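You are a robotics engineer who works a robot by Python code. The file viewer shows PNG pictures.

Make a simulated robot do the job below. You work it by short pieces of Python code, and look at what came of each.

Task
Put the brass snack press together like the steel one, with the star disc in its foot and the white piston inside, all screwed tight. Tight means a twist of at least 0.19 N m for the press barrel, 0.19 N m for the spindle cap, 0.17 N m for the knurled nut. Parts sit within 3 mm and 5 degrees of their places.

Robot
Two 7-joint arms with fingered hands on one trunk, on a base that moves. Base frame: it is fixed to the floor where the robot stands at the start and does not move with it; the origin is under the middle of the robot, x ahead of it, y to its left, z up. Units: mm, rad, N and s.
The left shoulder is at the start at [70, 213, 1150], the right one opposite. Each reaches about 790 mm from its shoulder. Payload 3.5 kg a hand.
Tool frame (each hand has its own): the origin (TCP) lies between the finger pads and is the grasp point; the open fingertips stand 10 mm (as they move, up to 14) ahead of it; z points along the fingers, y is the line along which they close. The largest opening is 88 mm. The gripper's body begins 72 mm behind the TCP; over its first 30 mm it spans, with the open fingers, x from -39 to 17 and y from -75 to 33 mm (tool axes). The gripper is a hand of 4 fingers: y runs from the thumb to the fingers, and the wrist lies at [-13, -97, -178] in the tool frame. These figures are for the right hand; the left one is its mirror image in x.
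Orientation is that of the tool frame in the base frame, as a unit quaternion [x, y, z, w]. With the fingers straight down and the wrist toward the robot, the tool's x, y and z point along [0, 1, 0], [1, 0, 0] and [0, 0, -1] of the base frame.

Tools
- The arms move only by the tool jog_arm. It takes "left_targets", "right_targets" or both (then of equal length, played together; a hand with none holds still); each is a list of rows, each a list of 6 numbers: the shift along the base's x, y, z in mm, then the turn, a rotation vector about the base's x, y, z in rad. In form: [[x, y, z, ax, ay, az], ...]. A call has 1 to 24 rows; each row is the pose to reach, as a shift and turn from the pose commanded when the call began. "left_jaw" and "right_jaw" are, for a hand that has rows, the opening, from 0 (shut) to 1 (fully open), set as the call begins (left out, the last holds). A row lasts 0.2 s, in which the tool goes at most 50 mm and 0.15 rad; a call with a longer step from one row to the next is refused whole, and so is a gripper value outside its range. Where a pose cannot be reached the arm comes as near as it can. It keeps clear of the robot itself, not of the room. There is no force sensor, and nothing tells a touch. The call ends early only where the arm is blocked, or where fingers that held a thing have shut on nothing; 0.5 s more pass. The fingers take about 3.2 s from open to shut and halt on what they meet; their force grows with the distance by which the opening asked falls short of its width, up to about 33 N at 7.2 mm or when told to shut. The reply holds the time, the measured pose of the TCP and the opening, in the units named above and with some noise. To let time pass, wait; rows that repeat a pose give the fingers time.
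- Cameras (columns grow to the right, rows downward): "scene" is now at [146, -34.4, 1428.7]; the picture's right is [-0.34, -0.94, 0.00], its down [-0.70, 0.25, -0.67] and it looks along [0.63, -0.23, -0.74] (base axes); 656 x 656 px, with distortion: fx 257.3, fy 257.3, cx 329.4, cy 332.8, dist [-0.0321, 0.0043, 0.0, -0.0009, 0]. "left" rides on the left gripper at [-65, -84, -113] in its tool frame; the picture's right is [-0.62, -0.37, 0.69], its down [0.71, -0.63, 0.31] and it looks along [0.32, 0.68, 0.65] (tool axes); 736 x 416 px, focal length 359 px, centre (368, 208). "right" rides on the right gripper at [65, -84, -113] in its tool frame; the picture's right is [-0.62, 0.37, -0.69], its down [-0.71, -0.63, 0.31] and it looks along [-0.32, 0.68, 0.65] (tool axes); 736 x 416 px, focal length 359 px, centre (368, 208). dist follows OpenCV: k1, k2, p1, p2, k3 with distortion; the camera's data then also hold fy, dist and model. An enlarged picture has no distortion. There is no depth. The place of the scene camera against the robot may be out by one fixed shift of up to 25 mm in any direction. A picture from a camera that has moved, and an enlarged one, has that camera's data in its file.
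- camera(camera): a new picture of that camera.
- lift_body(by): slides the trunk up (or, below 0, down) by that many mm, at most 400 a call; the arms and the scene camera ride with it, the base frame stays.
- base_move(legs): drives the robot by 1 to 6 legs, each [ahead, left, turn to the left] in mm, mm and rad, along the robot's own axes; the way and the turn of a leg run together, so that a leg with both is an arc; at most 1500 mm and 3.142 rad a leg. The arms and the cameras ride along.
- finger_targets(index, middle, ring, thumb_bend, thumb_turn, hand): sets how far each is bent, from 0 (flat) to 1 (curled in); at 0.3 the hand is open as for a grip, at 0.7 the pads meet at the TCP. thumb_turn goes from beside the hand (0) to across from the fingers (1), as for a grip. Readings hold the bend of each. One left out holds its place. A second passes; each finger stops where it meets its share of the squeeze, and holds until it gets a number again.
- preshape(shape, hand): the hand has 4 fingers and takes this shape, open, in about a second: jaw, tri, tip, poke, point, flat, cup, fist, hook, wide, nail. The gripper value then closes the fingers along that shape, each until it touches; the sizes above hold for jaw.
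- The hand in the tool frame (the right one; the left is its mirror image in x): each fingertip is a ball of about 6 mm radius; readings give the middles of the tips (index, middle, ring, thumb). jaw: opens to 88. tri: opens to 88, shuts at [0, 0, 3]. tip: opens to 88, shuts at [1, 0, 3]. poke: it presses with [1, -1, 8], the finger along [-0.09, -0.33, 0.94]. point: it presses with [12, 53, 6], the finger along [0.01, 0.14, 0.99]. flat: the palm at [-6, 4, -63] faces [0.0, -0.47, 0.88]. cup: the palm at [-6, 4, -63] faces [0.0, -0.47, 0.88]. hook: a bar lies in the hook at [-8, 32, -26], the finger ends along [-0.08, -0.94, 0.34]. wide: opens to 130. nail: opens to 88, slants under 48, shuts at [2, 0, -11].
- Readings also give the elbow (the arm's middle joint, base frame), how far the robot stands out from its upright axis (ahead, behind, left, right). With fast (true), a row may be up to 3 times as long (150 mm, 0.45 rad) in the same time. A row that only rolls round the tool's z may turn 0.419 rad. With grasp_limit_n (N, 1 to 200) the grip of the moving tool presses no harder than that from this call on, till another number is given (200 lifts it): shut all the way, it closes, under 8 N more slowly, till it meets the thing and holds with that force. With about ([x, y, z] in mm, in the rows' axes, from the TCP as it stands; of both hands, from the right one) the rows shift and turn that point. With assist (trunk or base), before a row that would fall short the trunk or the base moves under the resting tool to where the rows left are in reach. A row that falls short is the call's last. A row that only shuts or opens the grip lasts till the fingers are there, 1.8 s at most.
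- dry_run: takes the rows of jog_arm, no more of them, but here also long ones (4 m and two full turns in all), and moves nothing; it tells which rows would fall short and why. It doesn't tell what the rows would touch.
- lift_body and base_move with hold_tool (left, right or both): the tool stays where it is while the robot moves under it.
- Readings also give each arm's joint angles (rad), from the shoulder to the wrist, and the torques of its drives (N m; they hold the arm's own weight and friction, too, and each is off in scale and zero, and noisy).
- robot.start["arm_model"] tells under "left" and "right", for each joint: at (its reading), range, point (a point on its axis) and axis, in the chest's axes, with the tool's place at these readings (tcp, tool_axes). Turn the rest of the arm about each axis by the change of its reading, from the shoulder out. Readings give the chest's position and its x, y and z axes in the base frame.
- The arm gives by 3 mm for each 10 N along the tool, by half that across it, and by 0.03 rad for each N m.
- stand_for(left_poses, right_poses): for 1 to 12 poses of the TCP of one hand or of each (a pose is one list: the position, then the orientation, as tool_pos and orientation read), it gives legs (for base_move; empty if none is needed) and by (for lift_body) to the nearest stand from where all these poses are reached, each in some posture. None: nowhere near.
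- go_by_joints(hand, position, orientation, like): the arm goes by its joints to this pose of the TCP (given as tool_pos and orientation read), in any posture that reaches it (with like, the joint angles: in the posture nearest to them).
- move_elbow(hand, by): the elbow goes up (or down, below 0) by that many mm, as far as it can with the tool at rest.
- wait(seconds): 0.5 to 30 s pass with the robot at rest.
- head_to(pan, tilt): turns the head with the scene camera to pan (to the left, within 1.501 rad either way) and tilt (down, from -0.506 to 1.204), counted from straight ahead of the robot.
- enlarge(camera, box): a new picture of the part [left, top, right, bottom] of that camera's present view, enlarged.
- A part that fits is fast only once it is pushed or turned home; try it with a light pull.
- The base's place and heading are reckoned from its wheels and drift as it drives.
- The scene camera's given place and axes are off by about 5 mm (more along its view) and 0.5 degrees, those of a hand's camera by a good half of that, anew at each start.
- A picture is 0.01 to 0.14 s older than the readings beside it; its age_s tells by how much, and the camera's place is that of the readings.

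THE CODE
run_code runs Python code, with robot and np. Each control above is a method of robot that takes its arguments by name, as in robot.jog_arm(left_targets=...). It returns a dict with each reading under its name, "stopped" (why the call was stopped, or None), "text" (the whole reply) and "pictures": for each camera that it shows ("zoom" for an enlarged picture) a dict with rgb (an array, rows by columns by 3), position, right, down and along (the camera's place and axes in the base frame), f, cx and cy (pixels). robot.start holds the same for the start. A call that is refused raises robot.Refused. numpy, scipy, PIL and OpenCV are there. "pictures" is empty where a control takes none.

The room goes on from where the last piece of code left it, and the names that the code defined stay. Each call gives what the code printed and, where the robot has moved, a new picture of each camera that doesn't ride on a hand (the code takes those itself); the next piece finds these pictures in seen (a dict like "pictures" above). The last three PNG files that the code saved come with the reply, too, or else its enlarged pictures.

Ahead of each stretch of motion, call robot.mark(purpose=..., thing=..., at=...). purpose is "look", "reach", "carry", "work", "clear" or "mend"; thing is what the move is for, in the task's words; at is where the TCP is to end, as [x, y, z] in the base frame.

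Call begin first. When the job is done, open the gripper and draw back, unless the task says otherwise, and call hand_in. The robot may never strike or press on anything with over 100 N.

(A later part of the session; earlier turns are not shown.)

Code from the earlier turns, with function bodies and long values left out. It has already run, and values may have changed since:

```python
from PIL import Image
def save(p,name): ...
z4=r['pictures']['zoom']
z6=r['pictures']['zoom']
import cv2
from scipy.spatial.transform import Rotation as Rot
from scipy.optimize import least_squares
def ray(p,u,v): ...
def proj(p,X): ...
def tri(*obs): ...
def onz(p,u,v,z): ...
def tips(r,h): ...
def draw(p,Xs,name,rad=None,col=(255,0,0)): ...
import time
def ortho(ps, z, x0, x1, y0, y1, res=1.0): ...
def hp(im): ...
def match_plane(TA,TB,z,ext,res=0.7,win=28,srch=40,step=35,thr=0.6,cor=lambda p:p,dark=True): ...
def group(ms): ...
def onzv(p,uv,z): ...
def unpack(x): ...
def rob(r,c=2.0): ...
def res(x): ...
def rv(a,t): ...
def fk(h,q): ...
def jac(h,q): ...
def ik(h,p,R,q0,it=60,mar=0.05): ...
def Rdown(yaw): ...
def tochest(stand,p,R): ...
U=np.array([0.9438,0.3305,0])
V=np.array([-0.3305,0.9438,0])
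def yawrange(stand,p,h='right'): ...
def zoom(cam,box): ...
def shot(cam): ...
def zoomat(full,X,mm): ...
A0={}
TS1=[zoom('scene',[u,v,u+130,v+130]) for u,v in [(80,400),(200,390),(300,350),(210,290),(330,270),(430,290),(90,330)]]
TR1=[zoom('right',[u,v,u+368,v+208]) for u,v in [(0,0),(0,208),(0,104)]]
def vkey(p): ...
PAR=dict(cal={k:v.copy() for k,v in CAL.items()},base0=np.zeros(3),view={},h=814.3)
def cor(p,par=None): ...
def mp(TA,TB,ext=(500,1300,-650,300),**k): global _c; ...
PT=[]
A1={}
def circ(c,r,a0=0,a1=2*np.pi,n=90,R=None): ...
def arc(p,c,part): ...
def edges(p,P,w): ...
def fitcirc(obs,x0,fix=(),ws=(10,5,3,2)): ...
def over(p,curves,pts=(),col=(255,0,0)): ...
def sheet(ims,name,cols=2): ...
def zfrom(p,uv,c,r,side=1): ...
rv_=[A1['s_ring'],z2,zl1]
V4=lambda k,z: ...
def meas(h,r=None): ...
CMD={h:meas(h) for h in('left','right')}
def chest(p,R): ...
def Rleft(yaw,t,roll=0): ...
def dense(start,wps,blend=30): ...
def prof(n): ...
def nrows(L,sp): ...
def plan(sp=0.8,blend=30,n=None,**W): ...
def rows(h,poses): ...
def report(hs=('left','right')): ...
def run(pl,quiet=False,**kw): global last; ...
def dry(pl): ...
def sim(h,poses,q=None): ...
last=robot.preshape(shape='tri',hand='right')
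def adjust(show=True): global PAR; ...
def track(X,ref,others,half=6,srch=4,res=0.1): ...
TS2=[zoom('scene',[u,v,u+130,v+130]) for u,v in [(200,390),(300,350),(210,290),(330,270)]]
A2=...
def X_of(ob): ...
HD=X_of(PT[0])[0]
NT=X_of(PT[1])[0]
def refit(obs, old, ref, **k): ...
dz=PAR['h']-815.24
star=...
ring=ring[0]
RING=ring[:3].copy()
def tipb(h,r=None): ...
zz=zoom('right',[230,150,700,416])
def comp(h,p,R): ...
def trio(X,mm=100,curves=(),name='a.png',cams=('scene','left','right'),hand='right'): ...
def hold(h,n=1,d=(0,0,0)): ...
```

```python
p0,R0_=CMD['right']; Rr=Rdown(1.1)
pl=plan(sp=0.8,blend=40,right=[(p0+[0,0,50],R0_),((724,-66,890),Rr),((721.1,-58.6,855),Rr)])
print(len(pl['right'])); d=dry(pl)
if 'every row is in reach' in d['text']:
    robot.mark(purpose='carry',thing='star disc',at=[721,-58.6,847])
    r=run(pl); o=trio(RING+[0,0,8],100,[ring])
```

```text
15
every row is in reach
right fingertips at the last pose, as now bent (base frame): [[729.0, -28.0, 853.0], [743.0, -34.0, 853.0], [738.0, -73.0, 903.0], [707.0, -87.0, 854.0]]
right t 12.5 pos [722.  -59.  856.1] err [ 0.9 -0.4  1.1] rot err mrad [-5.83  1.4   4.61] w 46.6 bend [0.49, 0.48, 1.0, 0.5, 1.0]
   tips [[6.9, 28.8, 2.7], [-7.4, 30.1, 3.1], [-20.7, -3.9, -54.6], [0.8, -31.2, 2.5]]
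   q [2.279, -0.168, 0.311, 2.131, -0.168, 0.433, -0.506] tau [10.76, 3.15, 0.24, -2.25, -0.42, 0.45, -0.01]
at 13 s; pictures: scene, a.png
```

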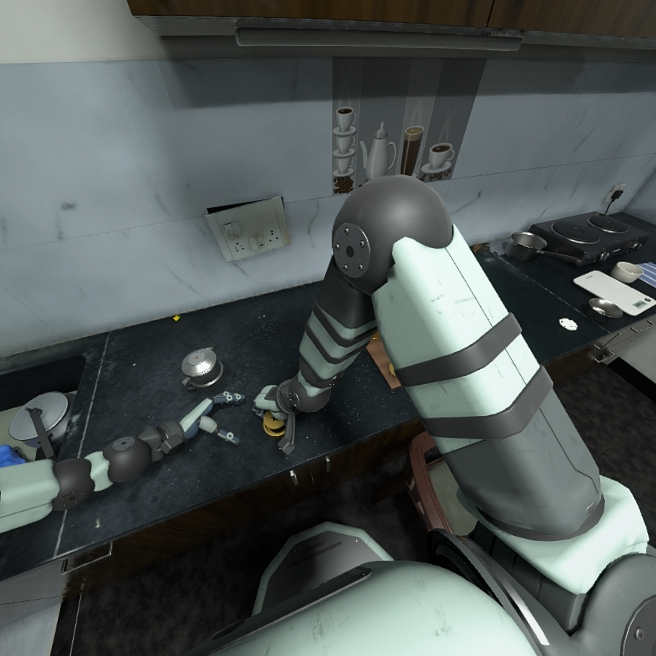

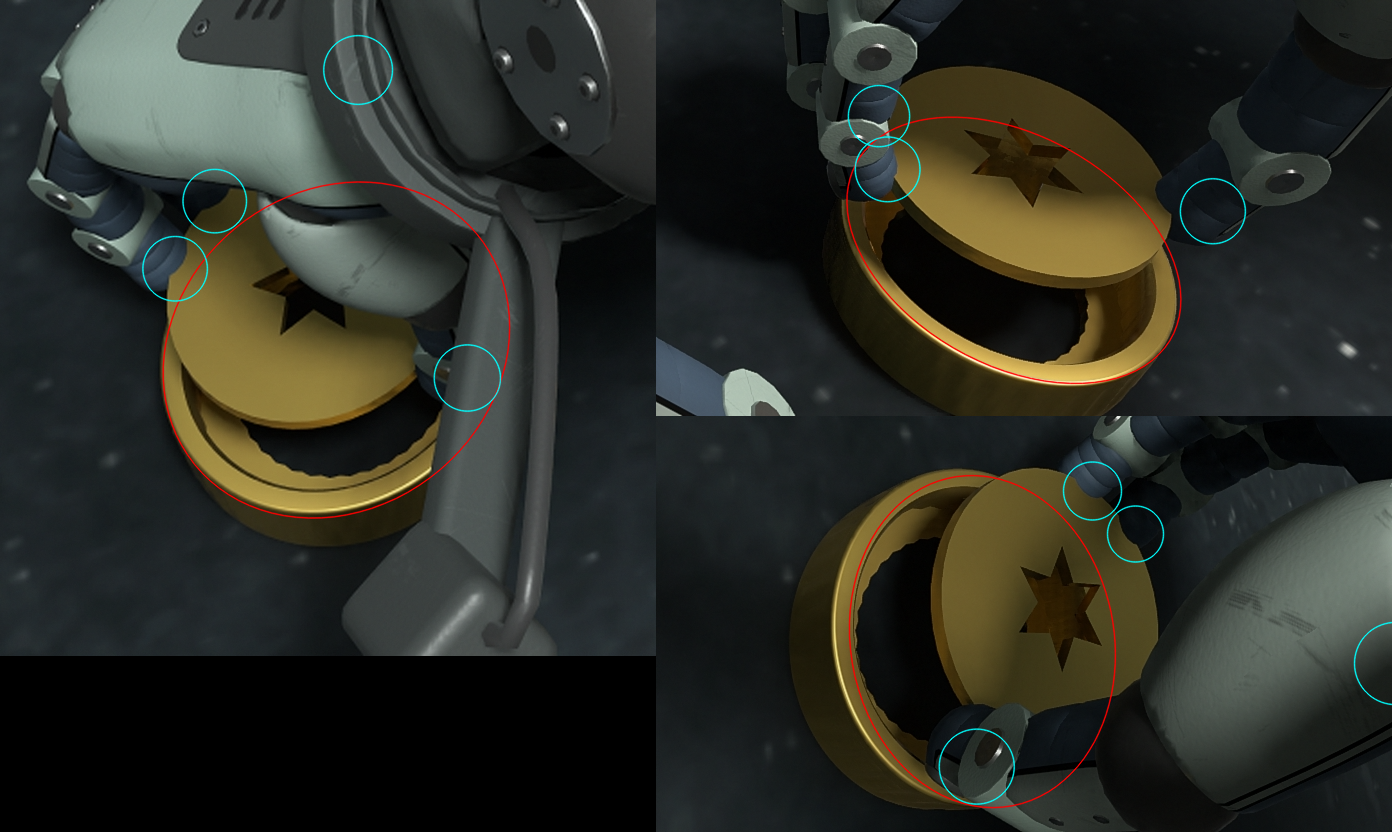

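```python
MEXT=(480,1250,-700,350); MRES=0.5
_acc=0;_w=0
for p in TS1+TS2[1:2]+TS2[3:]:
    im,ix=ortho(cor(p),PAR['h'],*MEXT,MRES); m=cv2.erode((ix>=0).astype(np.uint8),np.ones((31,31))).astype(np.float32)
    _acc=_acc+hp(im)*m; _w=_w+m
MAP=_acc/np.maximum(_w,1); 
xs=np.arange(MEXT[1],MEXT[0],-MRES); ys=np.arange(MEXT[3],MEXT[2],-MRES); XX,YY=np.meshgrid(xs,ys,indexing='ij'); uu=XX*U[0]+YY*U[1]; vv=XX*V[0]+YY*V[1]
MOK=(_w>0)&(uu>570)&(uu<1140)&(np.hypot(XX-725,YY+57)>45)&(np.hypot(XX-880,YY-175)>90)&~((uu>645)&(vv<-575))&~((XX>1000)&(abs(YY+180)<40))
MAP[~MOK]=0
def locate(pics,win=30,srch=20,step=30,maxd=450):
    D=[]
    for p in pics:
        c=cor(p); B,ib=ortho(c,PAR['h'],*MEXT,MRES); hB=hp(B); ok=cv2.erode(((ib>=0)&MOK).astype(np.uint8),np.ones((2*win+9,2*win+9)))>0; m=win+srch
        for i in range(m,B.shape[0]-m-1,step):
            for j in range(m,B.shape[1]-m-1,step):
                if not ok[i,j] or np.hypot(xs[i]-c['position'][0],ys[j]-c['position'][1])>maxd: continue
                cc=cv2.matchTemplate(MAP[i-m:i+m+1,j-m:j+m+1],hB[i-win:i+win+1,j-win:j+win+1],cv2.TM_CCOEFF_NORMED); _,mx,_,(bj,bi)=cv2.minMaxLoc(cc)
                if mx<0.6 or not(0<bi<2*srch and 0<bj<2*srch): continue
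                di=bi-srch+0.5*(cc[bi-1,bj]-cc[bi+1,bj])/(cc[bi-1,bj]-2*mx+cc[bi+1,bj]); dj=bj-srch+0.5*(cc[bi,bj-1]-cc[bi,bj+1])/(cc[bi,bj-1]-2*mx+cc[bi,bj+1])
                P=np.array([xs[i],ys[j],PAR['h']]); uv=proj(c,P)[0]
                D.append(np.r_[P-np.array([di,dj,0])*MRES,(uv-[p['cx'],p['cy']])/p['f']])
    p=pics[0]
    if len(D)<6: print(p['cam'],'too few',len(D)); return
    D=np.array(D); sv=np.r_[[2.]*3,[0.006]*3]
    def f(x):
        c=cor(p,dict(PAR,view={p['_k']:x*sv})); c.update(f=1,cx=0,cy=0); c.pop('dist',None)
        d=(D[:,:3]-c['position'])@c['along']; e=((proj(c,D[:,:3])-D[:,3:])*d[:,None]).ravel()/0.15
        return np.r_[x,np.sign(e)*np.sqrt(4*np.log1p(e*e/4))]
    s=least_squares(f,PAR['view'].get(p['_k'],np.zeros(6))/sv); PAR['view'][p['_k']]=s.x*sv
    print(p['cam'],len(D),'corr',s.x*sv*[1,1,1,1000,1000,1000],'world',p['_M']@(s.x*sv)[:3],'med',np.median(np.abs(s.fun[6:]))*0.15)
def locall(cams=('scene','left','right')):
    for c in cams:
        locate([zoom('scene',b) for b in ([200,390,330,520],[210,300,340,430],[100,420,230,550])] if c=='scene' else [zoom(c,[368,v,736,v+208] if c=='left' else [0,v,368,v+208]) for v in (0,208)],maxd=700 if c=='scene' else 400)
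t=time.time(); locall(); print(time.time()-t)
def fitc3(obs,x0,r,ws=(10,5,3,2),tilt=True,st=0.05):
    x=np.r_[x0,np.zeros(5-len(x0))].astype(float); obs=[(cor(p),pt) for p,pt in obs]
    C=lambda x,ar: circ(x[:3],r,*ar,R=Rot.from_rotvec([x[3],x[4],0]).as_matrix())
    for w in ws:
        D=[(p,arc(p,x,pt))+edges(p,C(x,arc(p,x,pt)),w) for p,pt in obs]
        f=lambda y: np.concatenate([((proj(p,C(y,ar))-E)*n).sum(1)[ok] for p,ar,E,n,ok in D]+[y[3:]/st])
        s=least_squares(f,x,loss='cauchy',f_scale=max(w/5,0.5),x_scale=[1,1,1,.03,.03]); x=s.x
    print('  fit',x[:3],'tilt deg',np.degrees(x[3:]),'med',round(float(np.median(np.abs(s.fun))),2)); return x
def c3(x,r,dz=0):
    R=Rot.from_rotvec([x[3],x[4],0]).as_matrix(); return circ(x[:3]+R[:,2]*dz,r,R=R)
def show(o,curves,name='a.png',pts=()):
    ims=[over(o[c],curves,pts) for c in ('scene','left','right')]
    im=np.zeros((832,656+736,3),np.uint8); im[:656,:656]=ims[0]; im[:416,656:]=ims[1]; im[416:,656:]=ims[2]; Image.fromarray(im).save(name)
X0=tri((cor(o['left']),1023-656,162),(cor(o['right']),1061-656,609-416)); print(X0)
dsc=fitc3([(o[c],'all') for c in('scene','left','right')],X0[0],26.87,ws=(5,3,2))
show(o,[ring,c3(dsc,26.87)]); print('offset to ring',RING-dsc[:3])
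```

```text
scene 435 corr [ 0.38  0.94 -0.74  0.11  0.42  0.44] world [-1.2  -0.37 -0.08] med 0.017127954971305724
left 54 corr [ 0.22 -0.36 -0.28 -1.26  1.3  -2.93] world [-0.03 -0.17  0.48] med 0.020775038840269777
right 33 corr [ 1.81  1.08  1.76 -1.06  3.95  0.86] world [ 2.74 -0.05 -0.23] med 0.021342100633351145
7.578871726989746
(array([724.84, -57.44, 854.54]), [0.2, 0.2])
  fit [724.91 -57.05 854.79] tilt deg [0.03 1.41] med 0.27
offset to ring [ -3.82  -1.57 -18.2 ]
at 13 s; pictures: a.png
```

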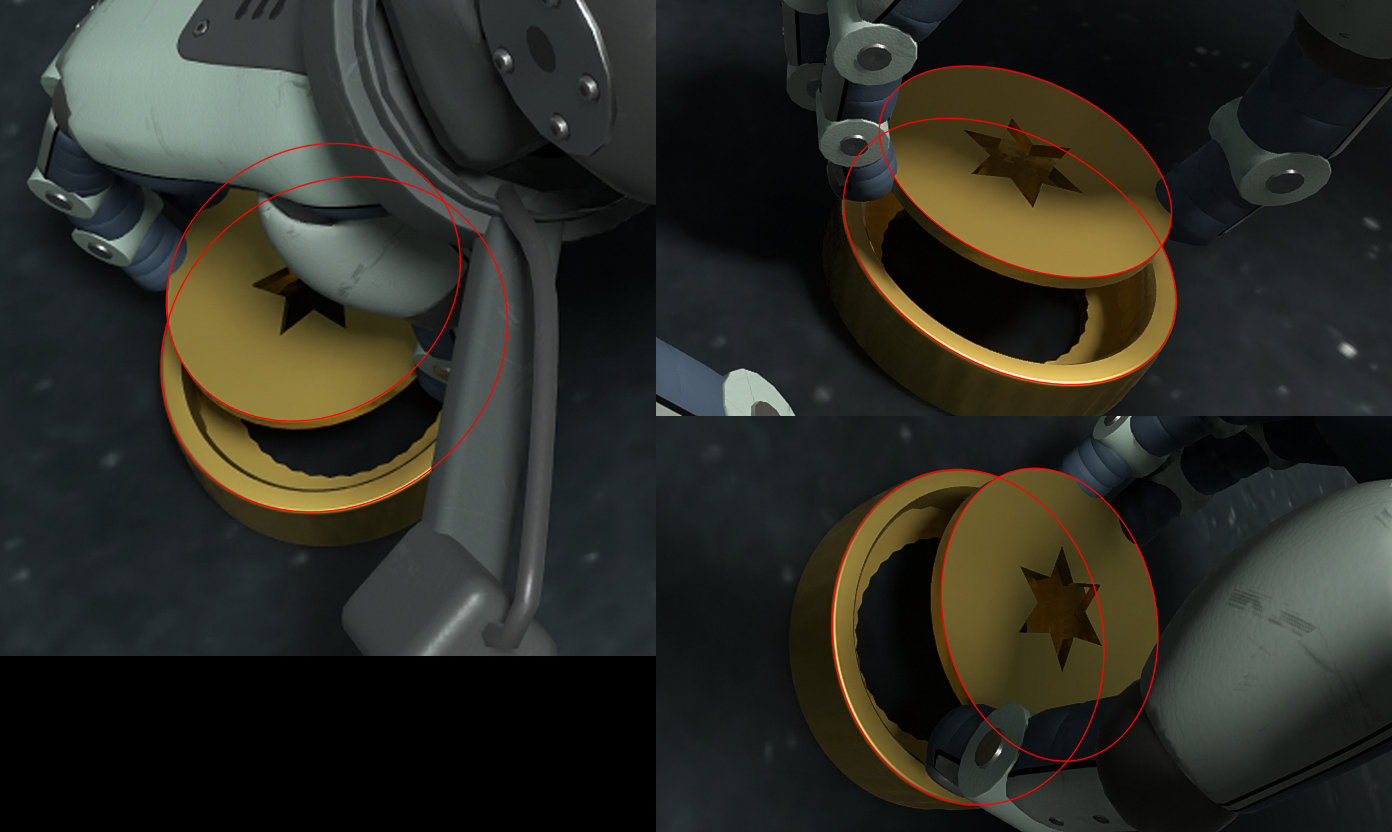

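```python
def nudge(h,d,rot=(0,0,0),about=None):
    p,R=CMD[h]; dR=Rot.from_rotvec(rot).as_matrix(); a=p if about is None else np.array(about,float)
    return a+dR@(p-a)+np.array(d,float),dR@R
r=run(plan(n=3,right=[nudge('right',(-3.8,-1.6,-8.5),(0,-0.02,0))]))
o=trio(RING+[0,0,8],100); locall()
dsc=fitc3([(o[c],'all') for c in('scene','left','right')],(721.1,-58.6,846.3),26.87,ws=(12,6,3,2))
show(o,[ring,c3(dsc,26.87)]); print('offset to ring',RING-dsc[:3])
```

```text
right t 13.4 pos [718.2 -60.1 848.5] err [0.9 0.1 2. ] rot err mrad [-6.17  2.97  2.6 ] w 46.6 bend [0.49, 0.48, 1.0, 0.5, 1.0]
   tips [[6.9, 28.8, 2.7], [-7.4, 30.1, 3.1], [-20.7, -3.9, -54.6], [0.8, -31.2, 2.5]]
   q [2.255, -0.185, 0.311, 2.142, -0.155, 0.487, -0.508] tau [10.92, 2.38, 0.38, -1.63, -0.25, 0.46, 0.02]
scene 436 corr [ 0.33  0.98 -0.59  0.25  0.48  0.48] world [-1.13 -0.31 -0.21] med 0.020695905464726157
left 66 corr [ 0.26 -0.27 -0.25 -1.12  1.27 -3.07] world [-0.08 -0.21  0.39] med 0.024759680012934368
right 25 corr [ 1.05 -0.12  2.19 -2.28  1.95  1.53] world [ 2.03  1.17 -0.64] med 0.030926265238449643
  fit [720.95 -59.09 845.33] tilt deg [ 0.18 -2.86] med 0.69
offset to ring [ 0.14  0.47 -8.73]
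at 13 s; pictures: scene, a.png
```

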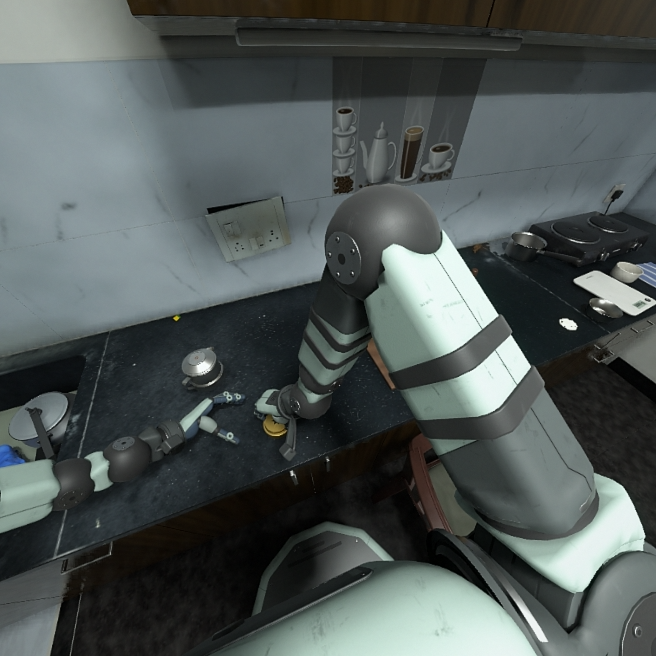

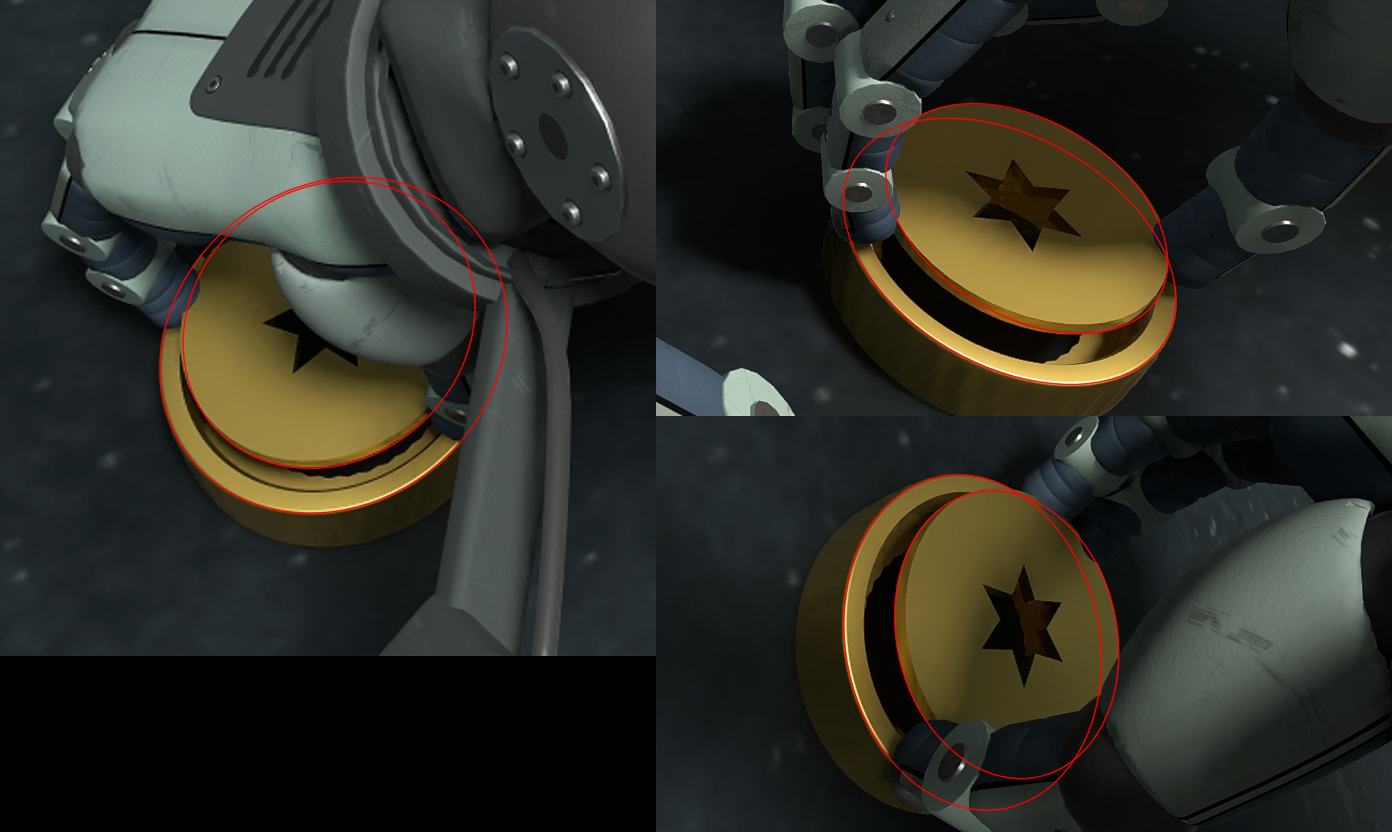

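```python
X0=tri((cor(o['left']),1023-656,204),(cor(o['right']),1023-656,626-416)); print(X0)
d=RING-X0[0]
if np.hypot(*d[:2])<0.8:
    r=run(hold('right',2,(d[0],d[1],-1.5)),right_jaw=0.7)
    o=trio(RING,100,hand=None)
```

```text
(array([721.41, -58.97, 845.91]), [0.1, 0.1])
right t 14.3 pos [716.7 -60.2 847.7] err [-0.28 -0.35  2.7 ] rot err mrad [-6.17  2.97  2.6 ] w 51.1 bend [0.47, 0.47, 1.0, 0.47, 0.99]
   tips [[7.3, 31.2, 2.9], [-8.4, 30.9, 2.6], [-20.7, -3.9, -54.6], [1.6, -32.6, 1.5]]
   q [2.253, -0.188, 0.312, 2.142, -0.154, 0.49, -0.506] tau [9.95, 2.08, 0.48, -1.52, -0.2, 0.32, 0.06]
at 14 s; pictures: scene, a.png
```

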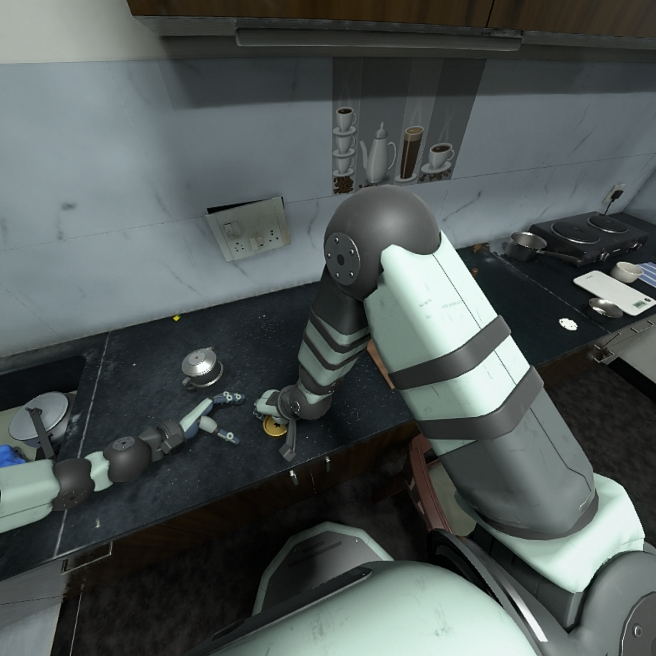

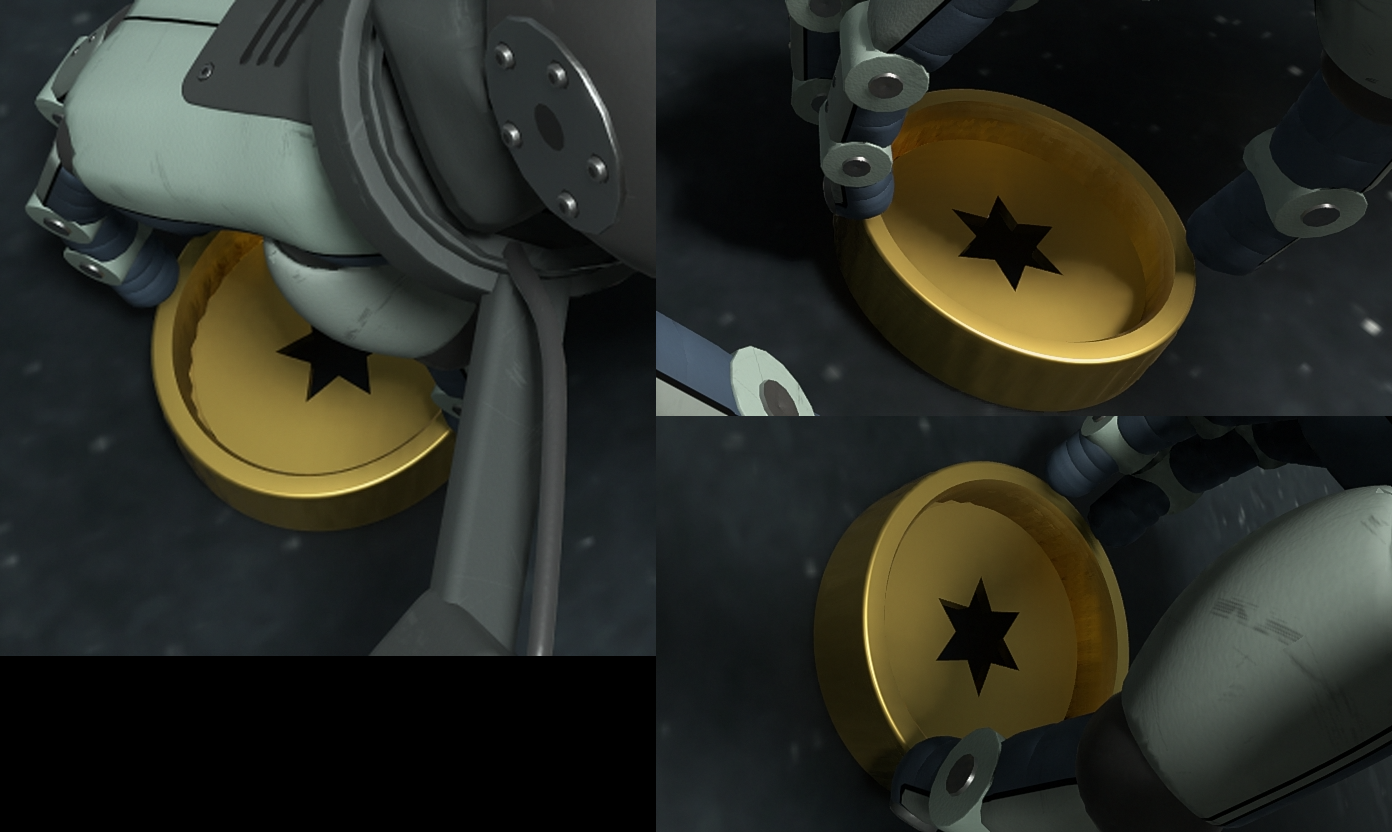

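```python
locall()
Lp=[(999,195),(1052,226),(1064,275),(1015,291),(969,256),(952,208)]
Rp=[(981,576),(1019,613),(1019,670),(979,697),(936,658),(938,604)]
Lw=np.array([onz(cor(o['left']),u-656,v,826.6) for u,v in Lp]); Rw=np.array([onz(cor(o['right']),u-656,v-416,826.6) for u,v in Rp])
for (u,v),w in zip(Lp,Lw):
    j=np.argmin(np.linalg.norm(Rw-w,axis=1)); print(tri((cor(o['left']),u-656,v),(cor(o['right']),Rp[j][0]-656,Rp[j][1]-416)))
pis=fitcirc([(p,'all') for p in V4('piston',z6)],(976,-428.4,850.5,23.4)); print('piston',pis)
nut=fitcirc([(p,'far') for p in V4('nut',z6)+[A2['r_nut']]],(922,-367.25,845.6,12.4),ws=(6,3)); print('nut',nut)
bar=fitcirc([(p,'all') for p in V4('barrel',z4)],(1002.6,-317.8,916.3,24),ws=(5,3,2)); print('barrel in',bar)
print(last['right_elbow'])
for ymax in (170,190,210):
    ps=[(np.r_[RING[:2],910],Rdown(np.radians(y))) for y in list(np.linspace(70,ymax,6))+list(np.linspace(ymax,-20,12))[1:]]
    print(ymax,np.linspace(ymax,-20,12)[1:]); dry({'right':ps})
q=None
for y in list(range(70,221,15))+list(range(205,-21,-15)):
    q,e,el=sim('right',[(np.r_[RING[:2],910],Rdown(np.radians(y)))],q); print(y,q,e,el)
```

```text
scene 438 corr [ 0.42  0.96 -0.69  0.18  0.47  0.49] world [-1.19 -0.4  -0.13] med 0.016284958779290655
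left 66 corr [ 0.21 -0.38 -0.26 -1.32  1.32 -2.95] world [-0.   -0.17  0.47] med 0.026871100736661966
right 24 corr [1.51 0.57 2.08 0.86 3.02 0.96] world [ 2.54  0.53 -0.45] med 0.01999830574703503
(array([731.33, -64.01, 827.17]), [0.1, 0.1])
(array([722.18, -70.96, 826.88]), [0.1, 0.1])
(array([710.93, -65.91, 827.39]), [0.1, 0.1])
(array([710.7 , -55.27, 825.83]), [0.2, 0.2])
(array([717.96, -48.24, 828.93]), [0.1, 0.1])
(array([730.37, -52.38, 826.88]), [0.0, 0.0])
piston (array([ 976.29, -428.41,  850.55,   23.34]), 0.47, 360)
nut (array([ 921.96, -367.35,  845.65,   12.48]), 0.74, 450)
barrel in (array([1002.6 , -317.9 ,  916.53,   24.01]), 0.32, 360)
[664.2, -229.0, 1310.6]
170 [152.73 135.45 118.18 100.91  83.64  66.36  49.09  31.82  14.55  -2.73
 -20.  ]
every row is in reach
right fingertips at the last pose, as now bent (base frame): [[756.0, -63.0, 908.0], [751.0, -78.0, 908.0], [711.0, -77.0, 966.0], [688.0, -46.0, 909.0]]
190 [170.91 151.82 132.73 113.64  94.55  75.45  56.36  37.27  18.18  -0.91
 -20.  ]
every row is in reach
right fingertips at the last pose, as now bent (base frame): [[756.0, -63.0, 908.0], [751.0, -78.0, 908.0], [711.0, -77.0, 966.0], [688.0, -46.0, 909.0]]
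210 [189.09 168.18 147.27 126.36 105.45  84.55  63.64  42.73  21.82   0.91
 -20.  ]
every row is in reach
right fingertips at the last pose, as now bent (base frame): [[756.0, -63.0, 908.0], [751.0, -78.0, 908.0], [711.0, -77.0, 966.0], [688.0, -46.0, 909.0]]
70 [ 2.43 -0.07  0.33  2.16 -0.21  0.25 -0.63] 0.0 [ 278.88 -182.01  205.73]
85 [ 2.38 -0.01  0.29  2.08 -0.34  0.06 -0.92] 0.0 [ 289.27 -199.94  196.35]
100 [ 2.34  0.01  0.25  1.98 -0.43 -0.14 -1.15] 0.0 [ 298.09 -206.26  186.16]
115 [ 2.29 -0.    0.24  1.86 -0.51 -0.36 -1.32] 0.0 [ 306.69 -204.44  174.85]
130 [ 2.24 -0.03  0.23  1.74 -0.57 -0.57 -1.46] 0.0 [ 315.04 -196.92  162.23]
145 [ 2.19 -0.07  0.23  1.61 -0.63 -0.77 -1.59] 0.0 [ 322.62 -186.05  148.46]
160 [ 2.14 -0.11  0.23  1.48 -0.67 -0.96 -1.72] 0.0 [ 328.68 -173.25  134.41]
175 [ 2.09 -0.16  0.24  1.37 -0.7  -1.13 -1.85] 0.0 [ 332.22 -157.87  121.49]
190 [ 2.06 -0.23  0.23  1.28 -0.73 -1.28 -2.  ] 0.0 [ 332.31 -139.18  111.05]
205 [ 2.05 -0.31  0.19  1.21 -0.78 -1.39 -2.14] 0.0 [ 328.3  -117.23  103.75]
220 [ 2.04 -0.35  0.11  1.15 -0.9  -1.46 -2.25] 0.0747 [ 325.97 -107.32   99.98]
205 [ 2.04 -0.31  0.19  1.2  -0.81 -1.39 -2.12] 0.0 [ 328.69 -117.03  102.57]
190 [ 2.06 -0.22  0.24  1.28 -0.71 -1.28 -2.01] 0.0 [ 332.18 -139.73  111.71]
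175 [ 2.1  -0.14  0.27  1.38 -0.63 -1.14 -1.9 ] 0.0 [ 332.3  -161.72  122.97]
160 [ 2.14 -0.07  0.3   1.5  -0.56 -0.98 -1.78] 0.0 [ 329.49 -182.19  135.1 ]
145 [ 2.18 -0.01  0.31  1.62 -0.5  -0.79 -1.66] 0.0 [ 324.23 -200.25  147.46]
130 [ 2.23  0.04  0.32  1.75 -0.44 -0.59 -1.52] 0.0 [ 317.34 -215.38  159.31]
115 [ 2.27  0.08  0.33  1.87 -0.37 -0.38 -1.37] 0.0 [ 309.74 -226.39  170.11]
100 [ 2.31  0.1   0.35  1.99 -0.3  -0.16 -1.2 ] 0.0 [ 302.29 -231.26  179.86]
85 [ 2.35  0.09  0.38  2.08 -0.2   0.05 -0.97] 0.0 [ 295.3  -227.27  189.04]
70 [ 2.39  0.04  0.43  2.16 -0.08  0.24 -0.68] 0.0 [ 287.9  -211.18  198.26]
55 [ 2.43 -0.06  0.49  2.21  0.1   0.36 -0.3 ] 0.0 [ 277.98 -181.6   206.6 ]
40 [ 2.44 -0.14  0.6   2.22  0.36  0.39  0.13] 0.0002 [ 270.75 -153.28  207.76]
25 [ 2.42 -0.21  0.73  2.19  0.65  0.31  0.5 ] 0.0003 [ 271.32 -132.69  200.21]
10 [ 2.35 -0.24  0.85  2.12  0.91  0.18  0.79] 0.0004 [ 279.33 -119.51  185.65]
-5 [ 2.27 -0.27  0.94  2.01  1.13  0.03  0.98] 0.0003 [ 290.9  -110.21  166.12]
-20 [ 2.23 -0.33  0.96  1.88  1.23 -0.14  1.14] 0.0 [291.68 -93.45 153.45]
at 14 s; pictures: scene, 159_zoom.png, 160_zoom.png, 161_zoom.png
```

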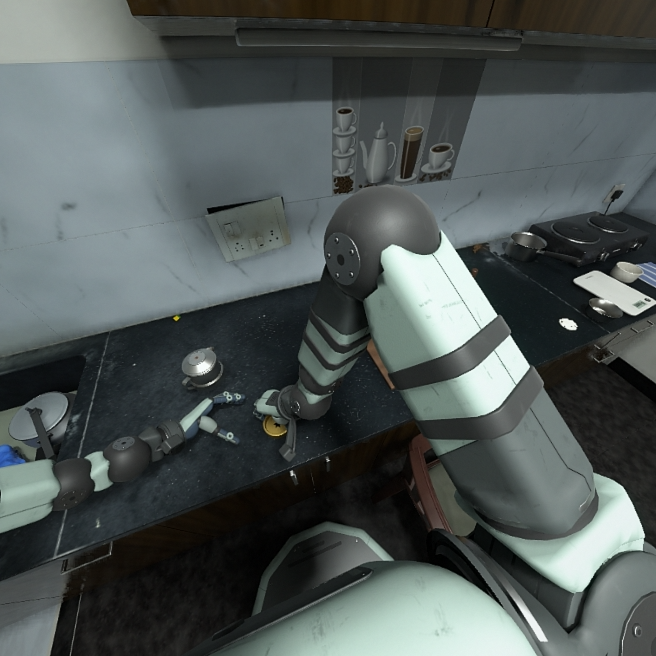

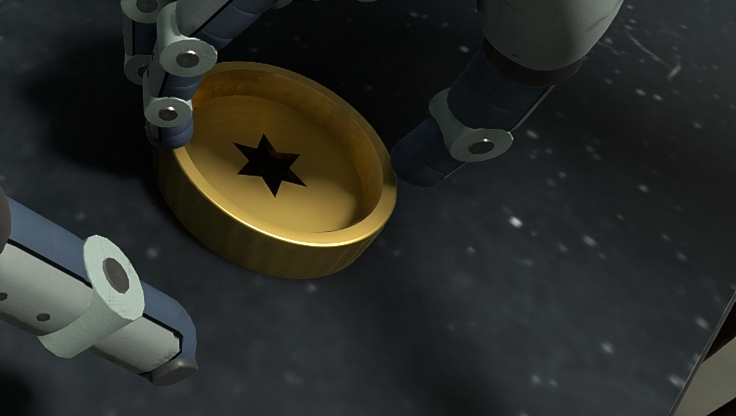

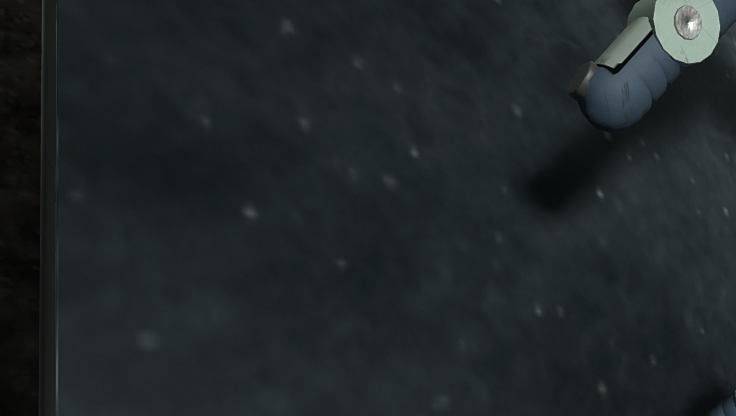

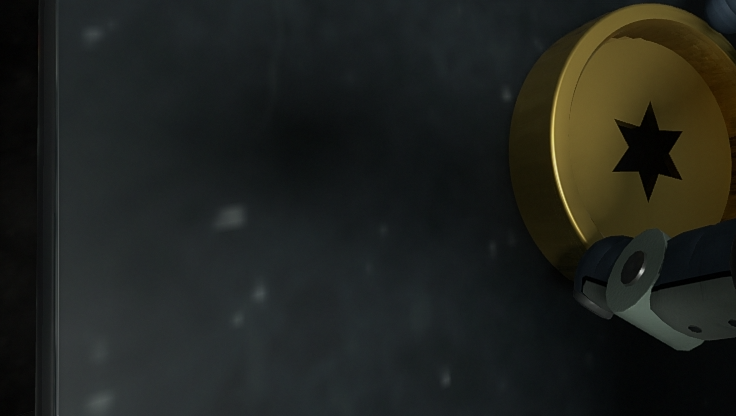

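```python
robot.mark(purpose='reach',thing='press barrel',at=[1002.6,-317.9,915])
RLg=Rleft(0.1,np.radians(55),0.03)
pLg=np.r_[RING[:2],832.5]-2.7*RLg[:,2]
p0,R0_=CMD['right']; Rb=Rdown(1.35)
plr=plan(sp=0.85,blend=45,right=[(p0+[0,-3,50],R0_),((990,-308,975),Rb),((1001.5,-318.2,950),Rb),((1001.5,-318.2,918),Rb)])
n=len(plr['right'])
pll=plan(n=n-4,blend=20,left=[(pLg+[-1,10,16],RLg),(pLg+[0,0,2],RLg)])
pl={'right':plr['right'],'left':[CMD['left']]*4+pll['left']}
print(n,pLg); d=dry(pl)
if 'every row is in reach' in d['text']:
    last=robot.preshape(shape='tri',hand='left')
    r=run(pl,right_jaw=0.85,left_jaw=0.92,grasp_limit_n=200)
    o=trio(RING,130,hand='left')
    ob=trio(bar[0][:3]-[0,0,10],120,[bar[0]],name='b.png')
```

```text
14 [720.87 -56.42 834.05]
every row is in reach
left fingertips at the last pose, as now bent (base frame): [[771.0, -56.0, 840.0], [772.0, -49.0, 828.0], [771.0, -38.0, 819.0], [672.0, -61.0, 834.0]]
right fingertips at the last pose, as now bent (base frame): [[1003.0, -283.0, 916.0], [1017.0, -286.0, 916.0], [1022.0, -326.0, 974.0], [994.0, -353.0, 917.0]]
right t 19.2 pos [1001.9 -318.7  920.6] err [ 0.4 -0.5  2.6] rot err mrad [4.2  1.55 0.37] w 73.3 bend [0.36, 0.36, 0.95, 0.37, 0.98]
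   tips [[7.0, 42.7, 3.2], [-8.3, 43.1, 2.6], [-21.0, -6.7, -46.8], [-0.2, -43.9, 2.0]]
   q [1.977, 0.585, 0.038, 0.956, -0.62, -0.848, -1.058] tau [14.3, -3.38, 1.39, -4.52, -0.42, 0.22, 0.06]
left t 19.2 pos [722.9 -56.5 836.4] err [ 2.03 -0.08  0.35] rot err mrad [ 1.04 -0.62  0.52] w 80.6 bend [0.32, 0.33, 0.96, 0.33, 0.97]
   tips [[-7.6, 45.5, 2.6], [6.7, 45.9, 2.4], [20.8, -6.6, -47.4], [0.2, -47.0, 2.1]]
   q [1.588, 0.604, 0.609, 1.972, -0.511, 0.258, -0.646] tau [12.64, 0.5, 4.01, 2.0, -1.63, -0.1, 0.04]
at 19 s; pictures: scene, a.png, b.png
```

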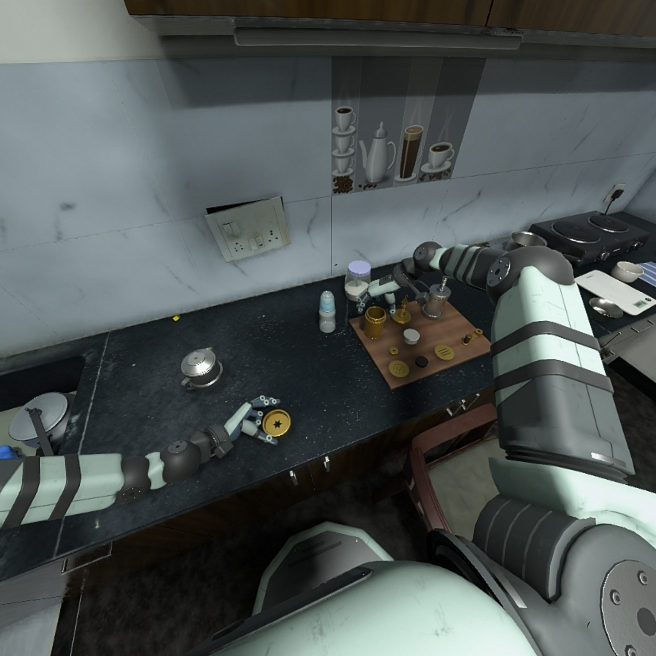

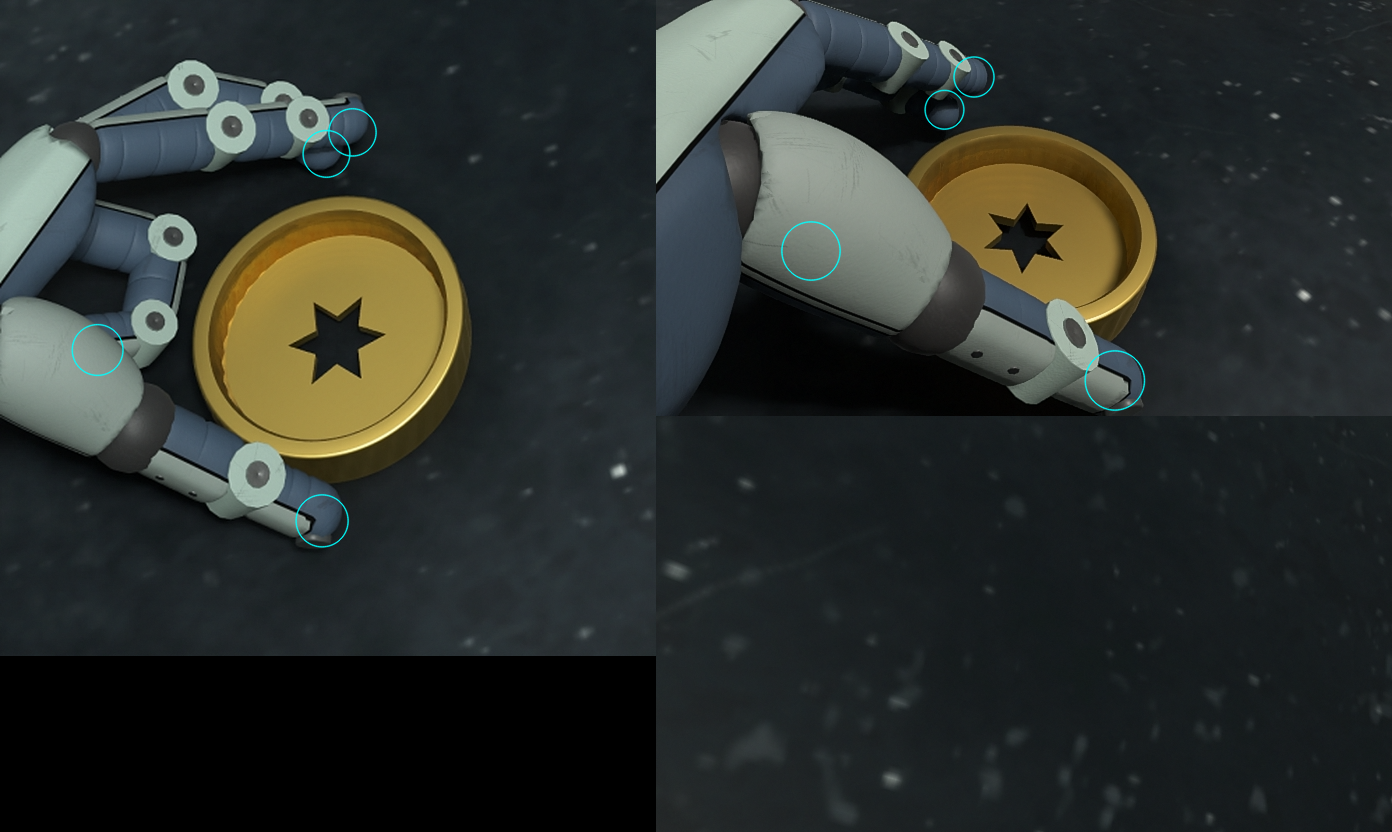

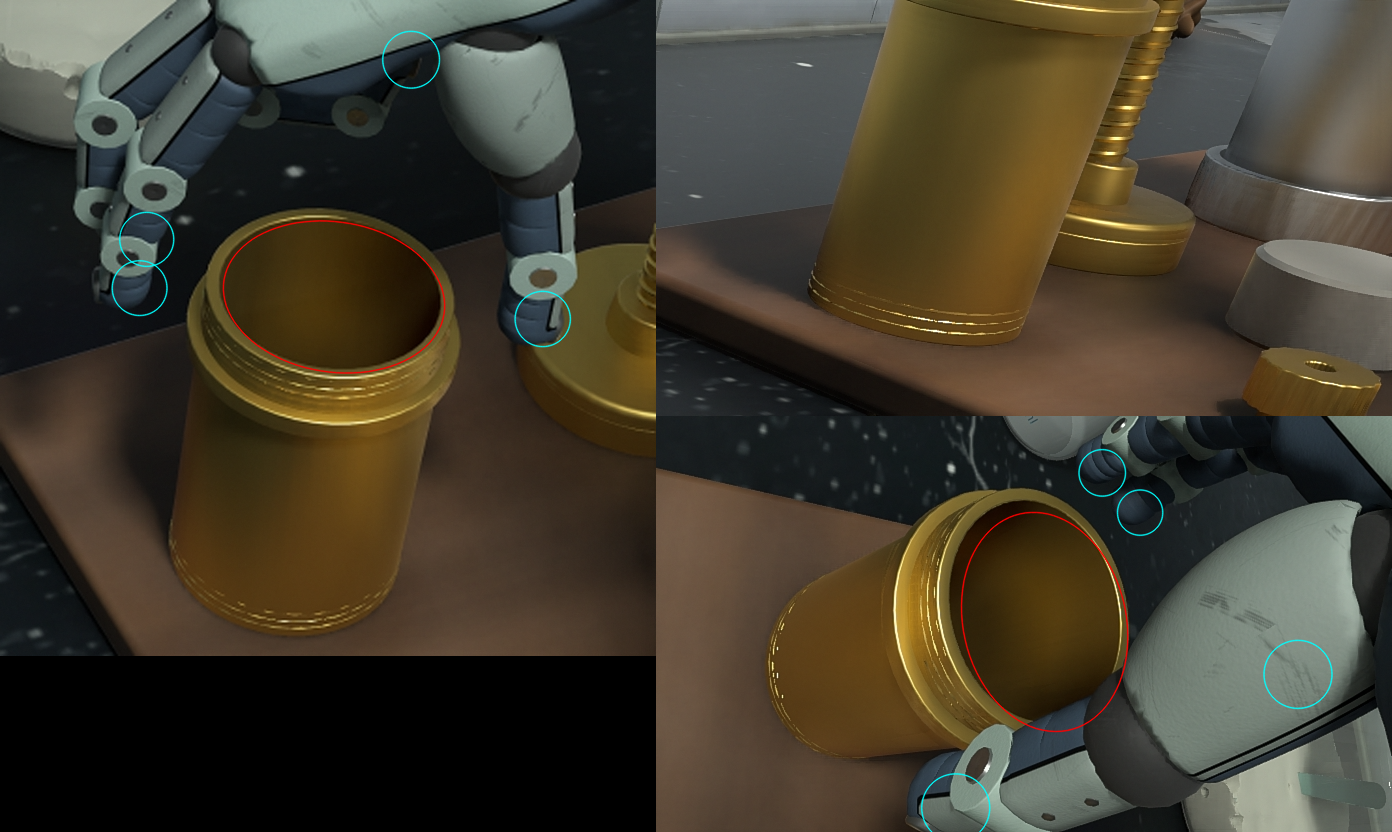

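```python
# grasp centre in the right camera's frame, from the disc when it was held
ks=[k for k in PAR['view'] if k[0]=='right']; 
for k in ks: print(np.array(k[1:]),PAR['view'][k]*[1,1,1,1000,1000,1000])
locall()
Rt=meas('right')[1]; fr=ob['right_full']; cor(fr); M_tool=Rt.T@fr['_M']; t_tool=Rt.T@(fr['position']-meas('right')[0]); print(M_tool,t_tool)
# disc view: reading pose
Rd=Rot.from_rotvec([-5.83e-3,1.4e-3,4.61e-3]).as_matrix()@Rdown(1.1); k=ks[3]; c=PAR['cal']['right']+PAR['view'][k]
Md=Rd@M_tool; print('check',Md[:,2],k[4:]); pc=np.array(k[1:4])+Md@c[:3]; Mc=Md@Rot.from_rotvec(c[3:]).as_matrix()
TCPC=Mc.T@(np.array([724.91,-57.05,854.79])-Rd@[0,-0.5,1.3]-pc); print('TCP in cam',TCPC,'nominal',-M_tool.T@t_tool)
def truetcp(p): c=cor(p); return c['position']+np.array([c['right'],c['down'],c['along']]).T@TCPC
print('true tcp',truetcp(fr),'reading',meas('right')[0],'barrel',bar[0])
show(ob,[bar[0]],pts=[truetcp(fr)],name='b.png')
print('left tips',tips(last,'left'))
```

```text
[ 368.7  -283.6  1185.2     0.68   -0.32   -0.65] [ 0.03  0.25 -0.53 -0.2   0.47 -0.09]
[ 763.1  -335.8  1185.5     0.75   -0.08   -0.66] [ 0.83 -0.6   1.6   0.11  1.95  0.3 ]
[ 789.4  -406.6   998.3     0.75   -0.08   -0.65] [-0.06 -0.26  0.42  0.12 -0.7   0.24]
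[ 625.6  -103.5   969.      0.6     0.46   -0.66] [ 1.81  1.08  1.76 -1.06  3.95  0.86]
[ 620.6  -106.1   958.6     0.61    0.46   -0.64] [ 1.05 -0.12  2.19 -2.28  1.95  1.53]
[ 619.1  -105.5   957.8     0.61    0.46   -0.65] [1.51 0.57 2.08 0.86 3.02 0.96]
scene 568 corr [ 0.38  0.92 -0.65  0.23  0.48  0.44] world [-1.12 -0.36 -0.13] med 0.019810367408269264
left 167 corr [-1.29 -0.96 -0.96 -0.58  1.98 -0.71] world [0.27 1.4  1.21] med 0.03002112049703055
right 107 corr [ 1.74  2.54  2.15 -0.88  2.47  2.01] world [ 3.61 -0.28 -0.98] med 0.020254033239739726
[[-0.62 -0.72 -0.32]
 [ 0.37 -0.63  0.68]
 [-0.69  0.3   0.65]] [  65.3   -83.94 -112.16]
check [ 0.6   0.46 -0.66] (np.float64(0.5953), np.float64(0.4603), np.float64(-0.6586))
TCP in cam [ -6.53  28.12 154.73] nominal [ -6.25  27.84 151.91]
true tcp [1005.69 -316.88  919.34] reading [1001.9 -318.7  920.6] barrel [1002.6  -317.9   916.53   24.01]
left tips [[768.65 -59.2  842.28]
 [768.64 -50.79 830.7 ]
 [711.85  -6.5  846.44]
 [676.25 -62.   833.84]]
at 19 s; pictures: b.png
```

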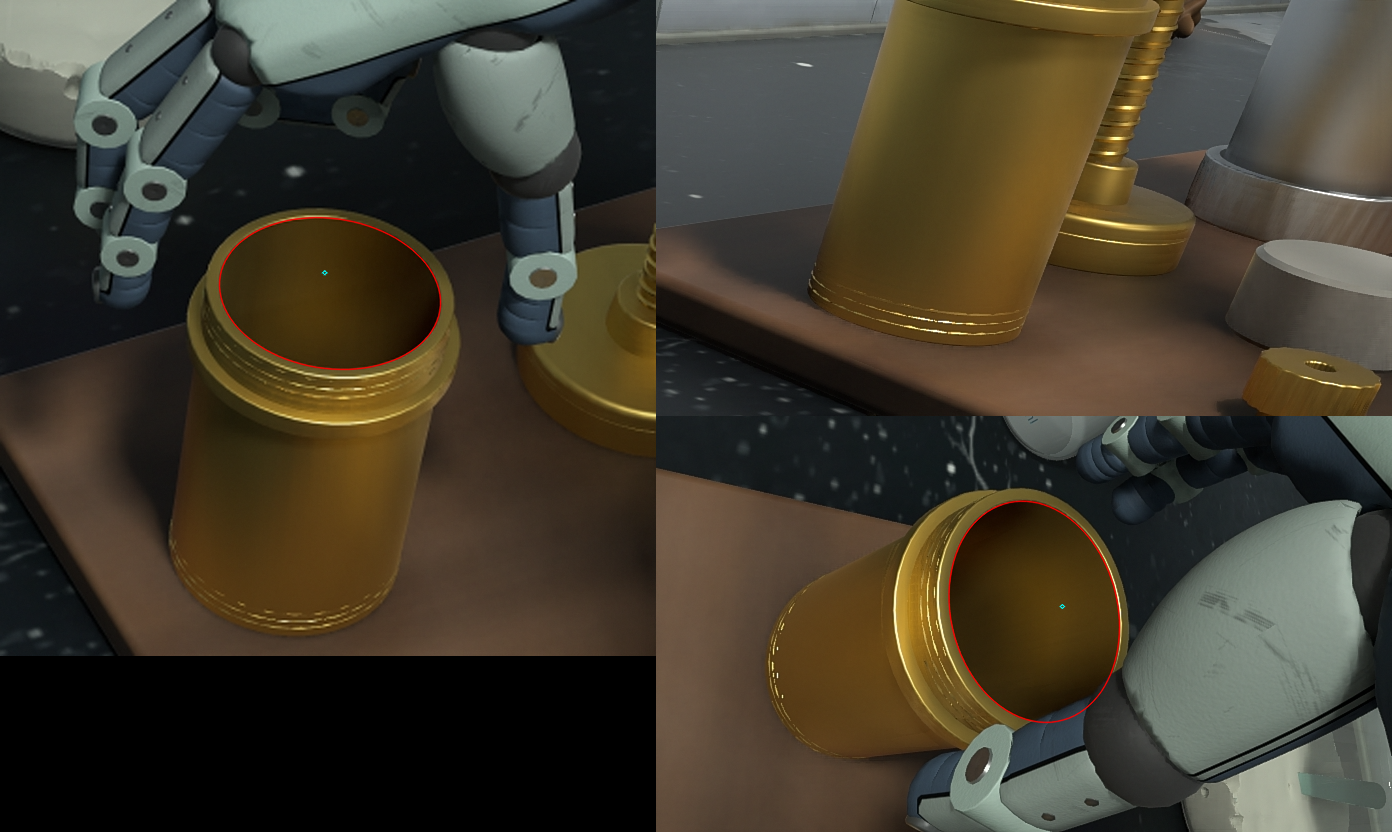

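```python
r=run(plan(n=3,left=[nudge('left',(-2.2,-1,-4))],right=[nudge('right',(-3,-0.5,-4.3))]),left_jaw=0,right_jaw=0,grasp_limit_n=22)
o=trio(RING,110,hand='left',cams=('scene','left')); ob=trio(bar[0][:3]-[0,0,10],120,[bar[0]],name='b.png')
```

```text
left t 20.3 pos [720.9 -57.5 832.5] err [ 2.23 -0.08  0.45] rot err mrad [-0.78 -2.61 -0.08] w 67.5 bend [0.32, 0.43, 0.95, 0.41, 0.99]
   tips [[-7.1, 46.9, 3.0], [7.5, 36.7, 3.1], [20.8, -6.6, -47.4], [-0.1, -39.2, 1.6]]
   q [1.574, 0.6, 0.607, 1.97, -0.524, 0.264, -0.66] tau [11.5, -0.53, 3.56, 2.08, -0.93, -0.18, 0.05]
right t 20.3 pos [ 998.2 -318.   913.9] err [-0.3  0.7  0.2] rot err mrad [4.2  1.55 0.37] w 50.4 bend [0.48, 0.47, 0.95, 0.46, 0.99]
   tips [[6.5, 30.2, 2.6], [-7.8, 31.0, 2.4], [-21.0, -6.7, -46.8], [0.4, -33.4, 2.4]]
   q [1.984, 0.581, 0.021, 0.986, -0.623, -0.826, -1.066] tau [14.48, -3.02, 1.3, -4.53, -0.44, 0.27, 0.05]
at 20 s; pictures: scene, a.png, b.png
```

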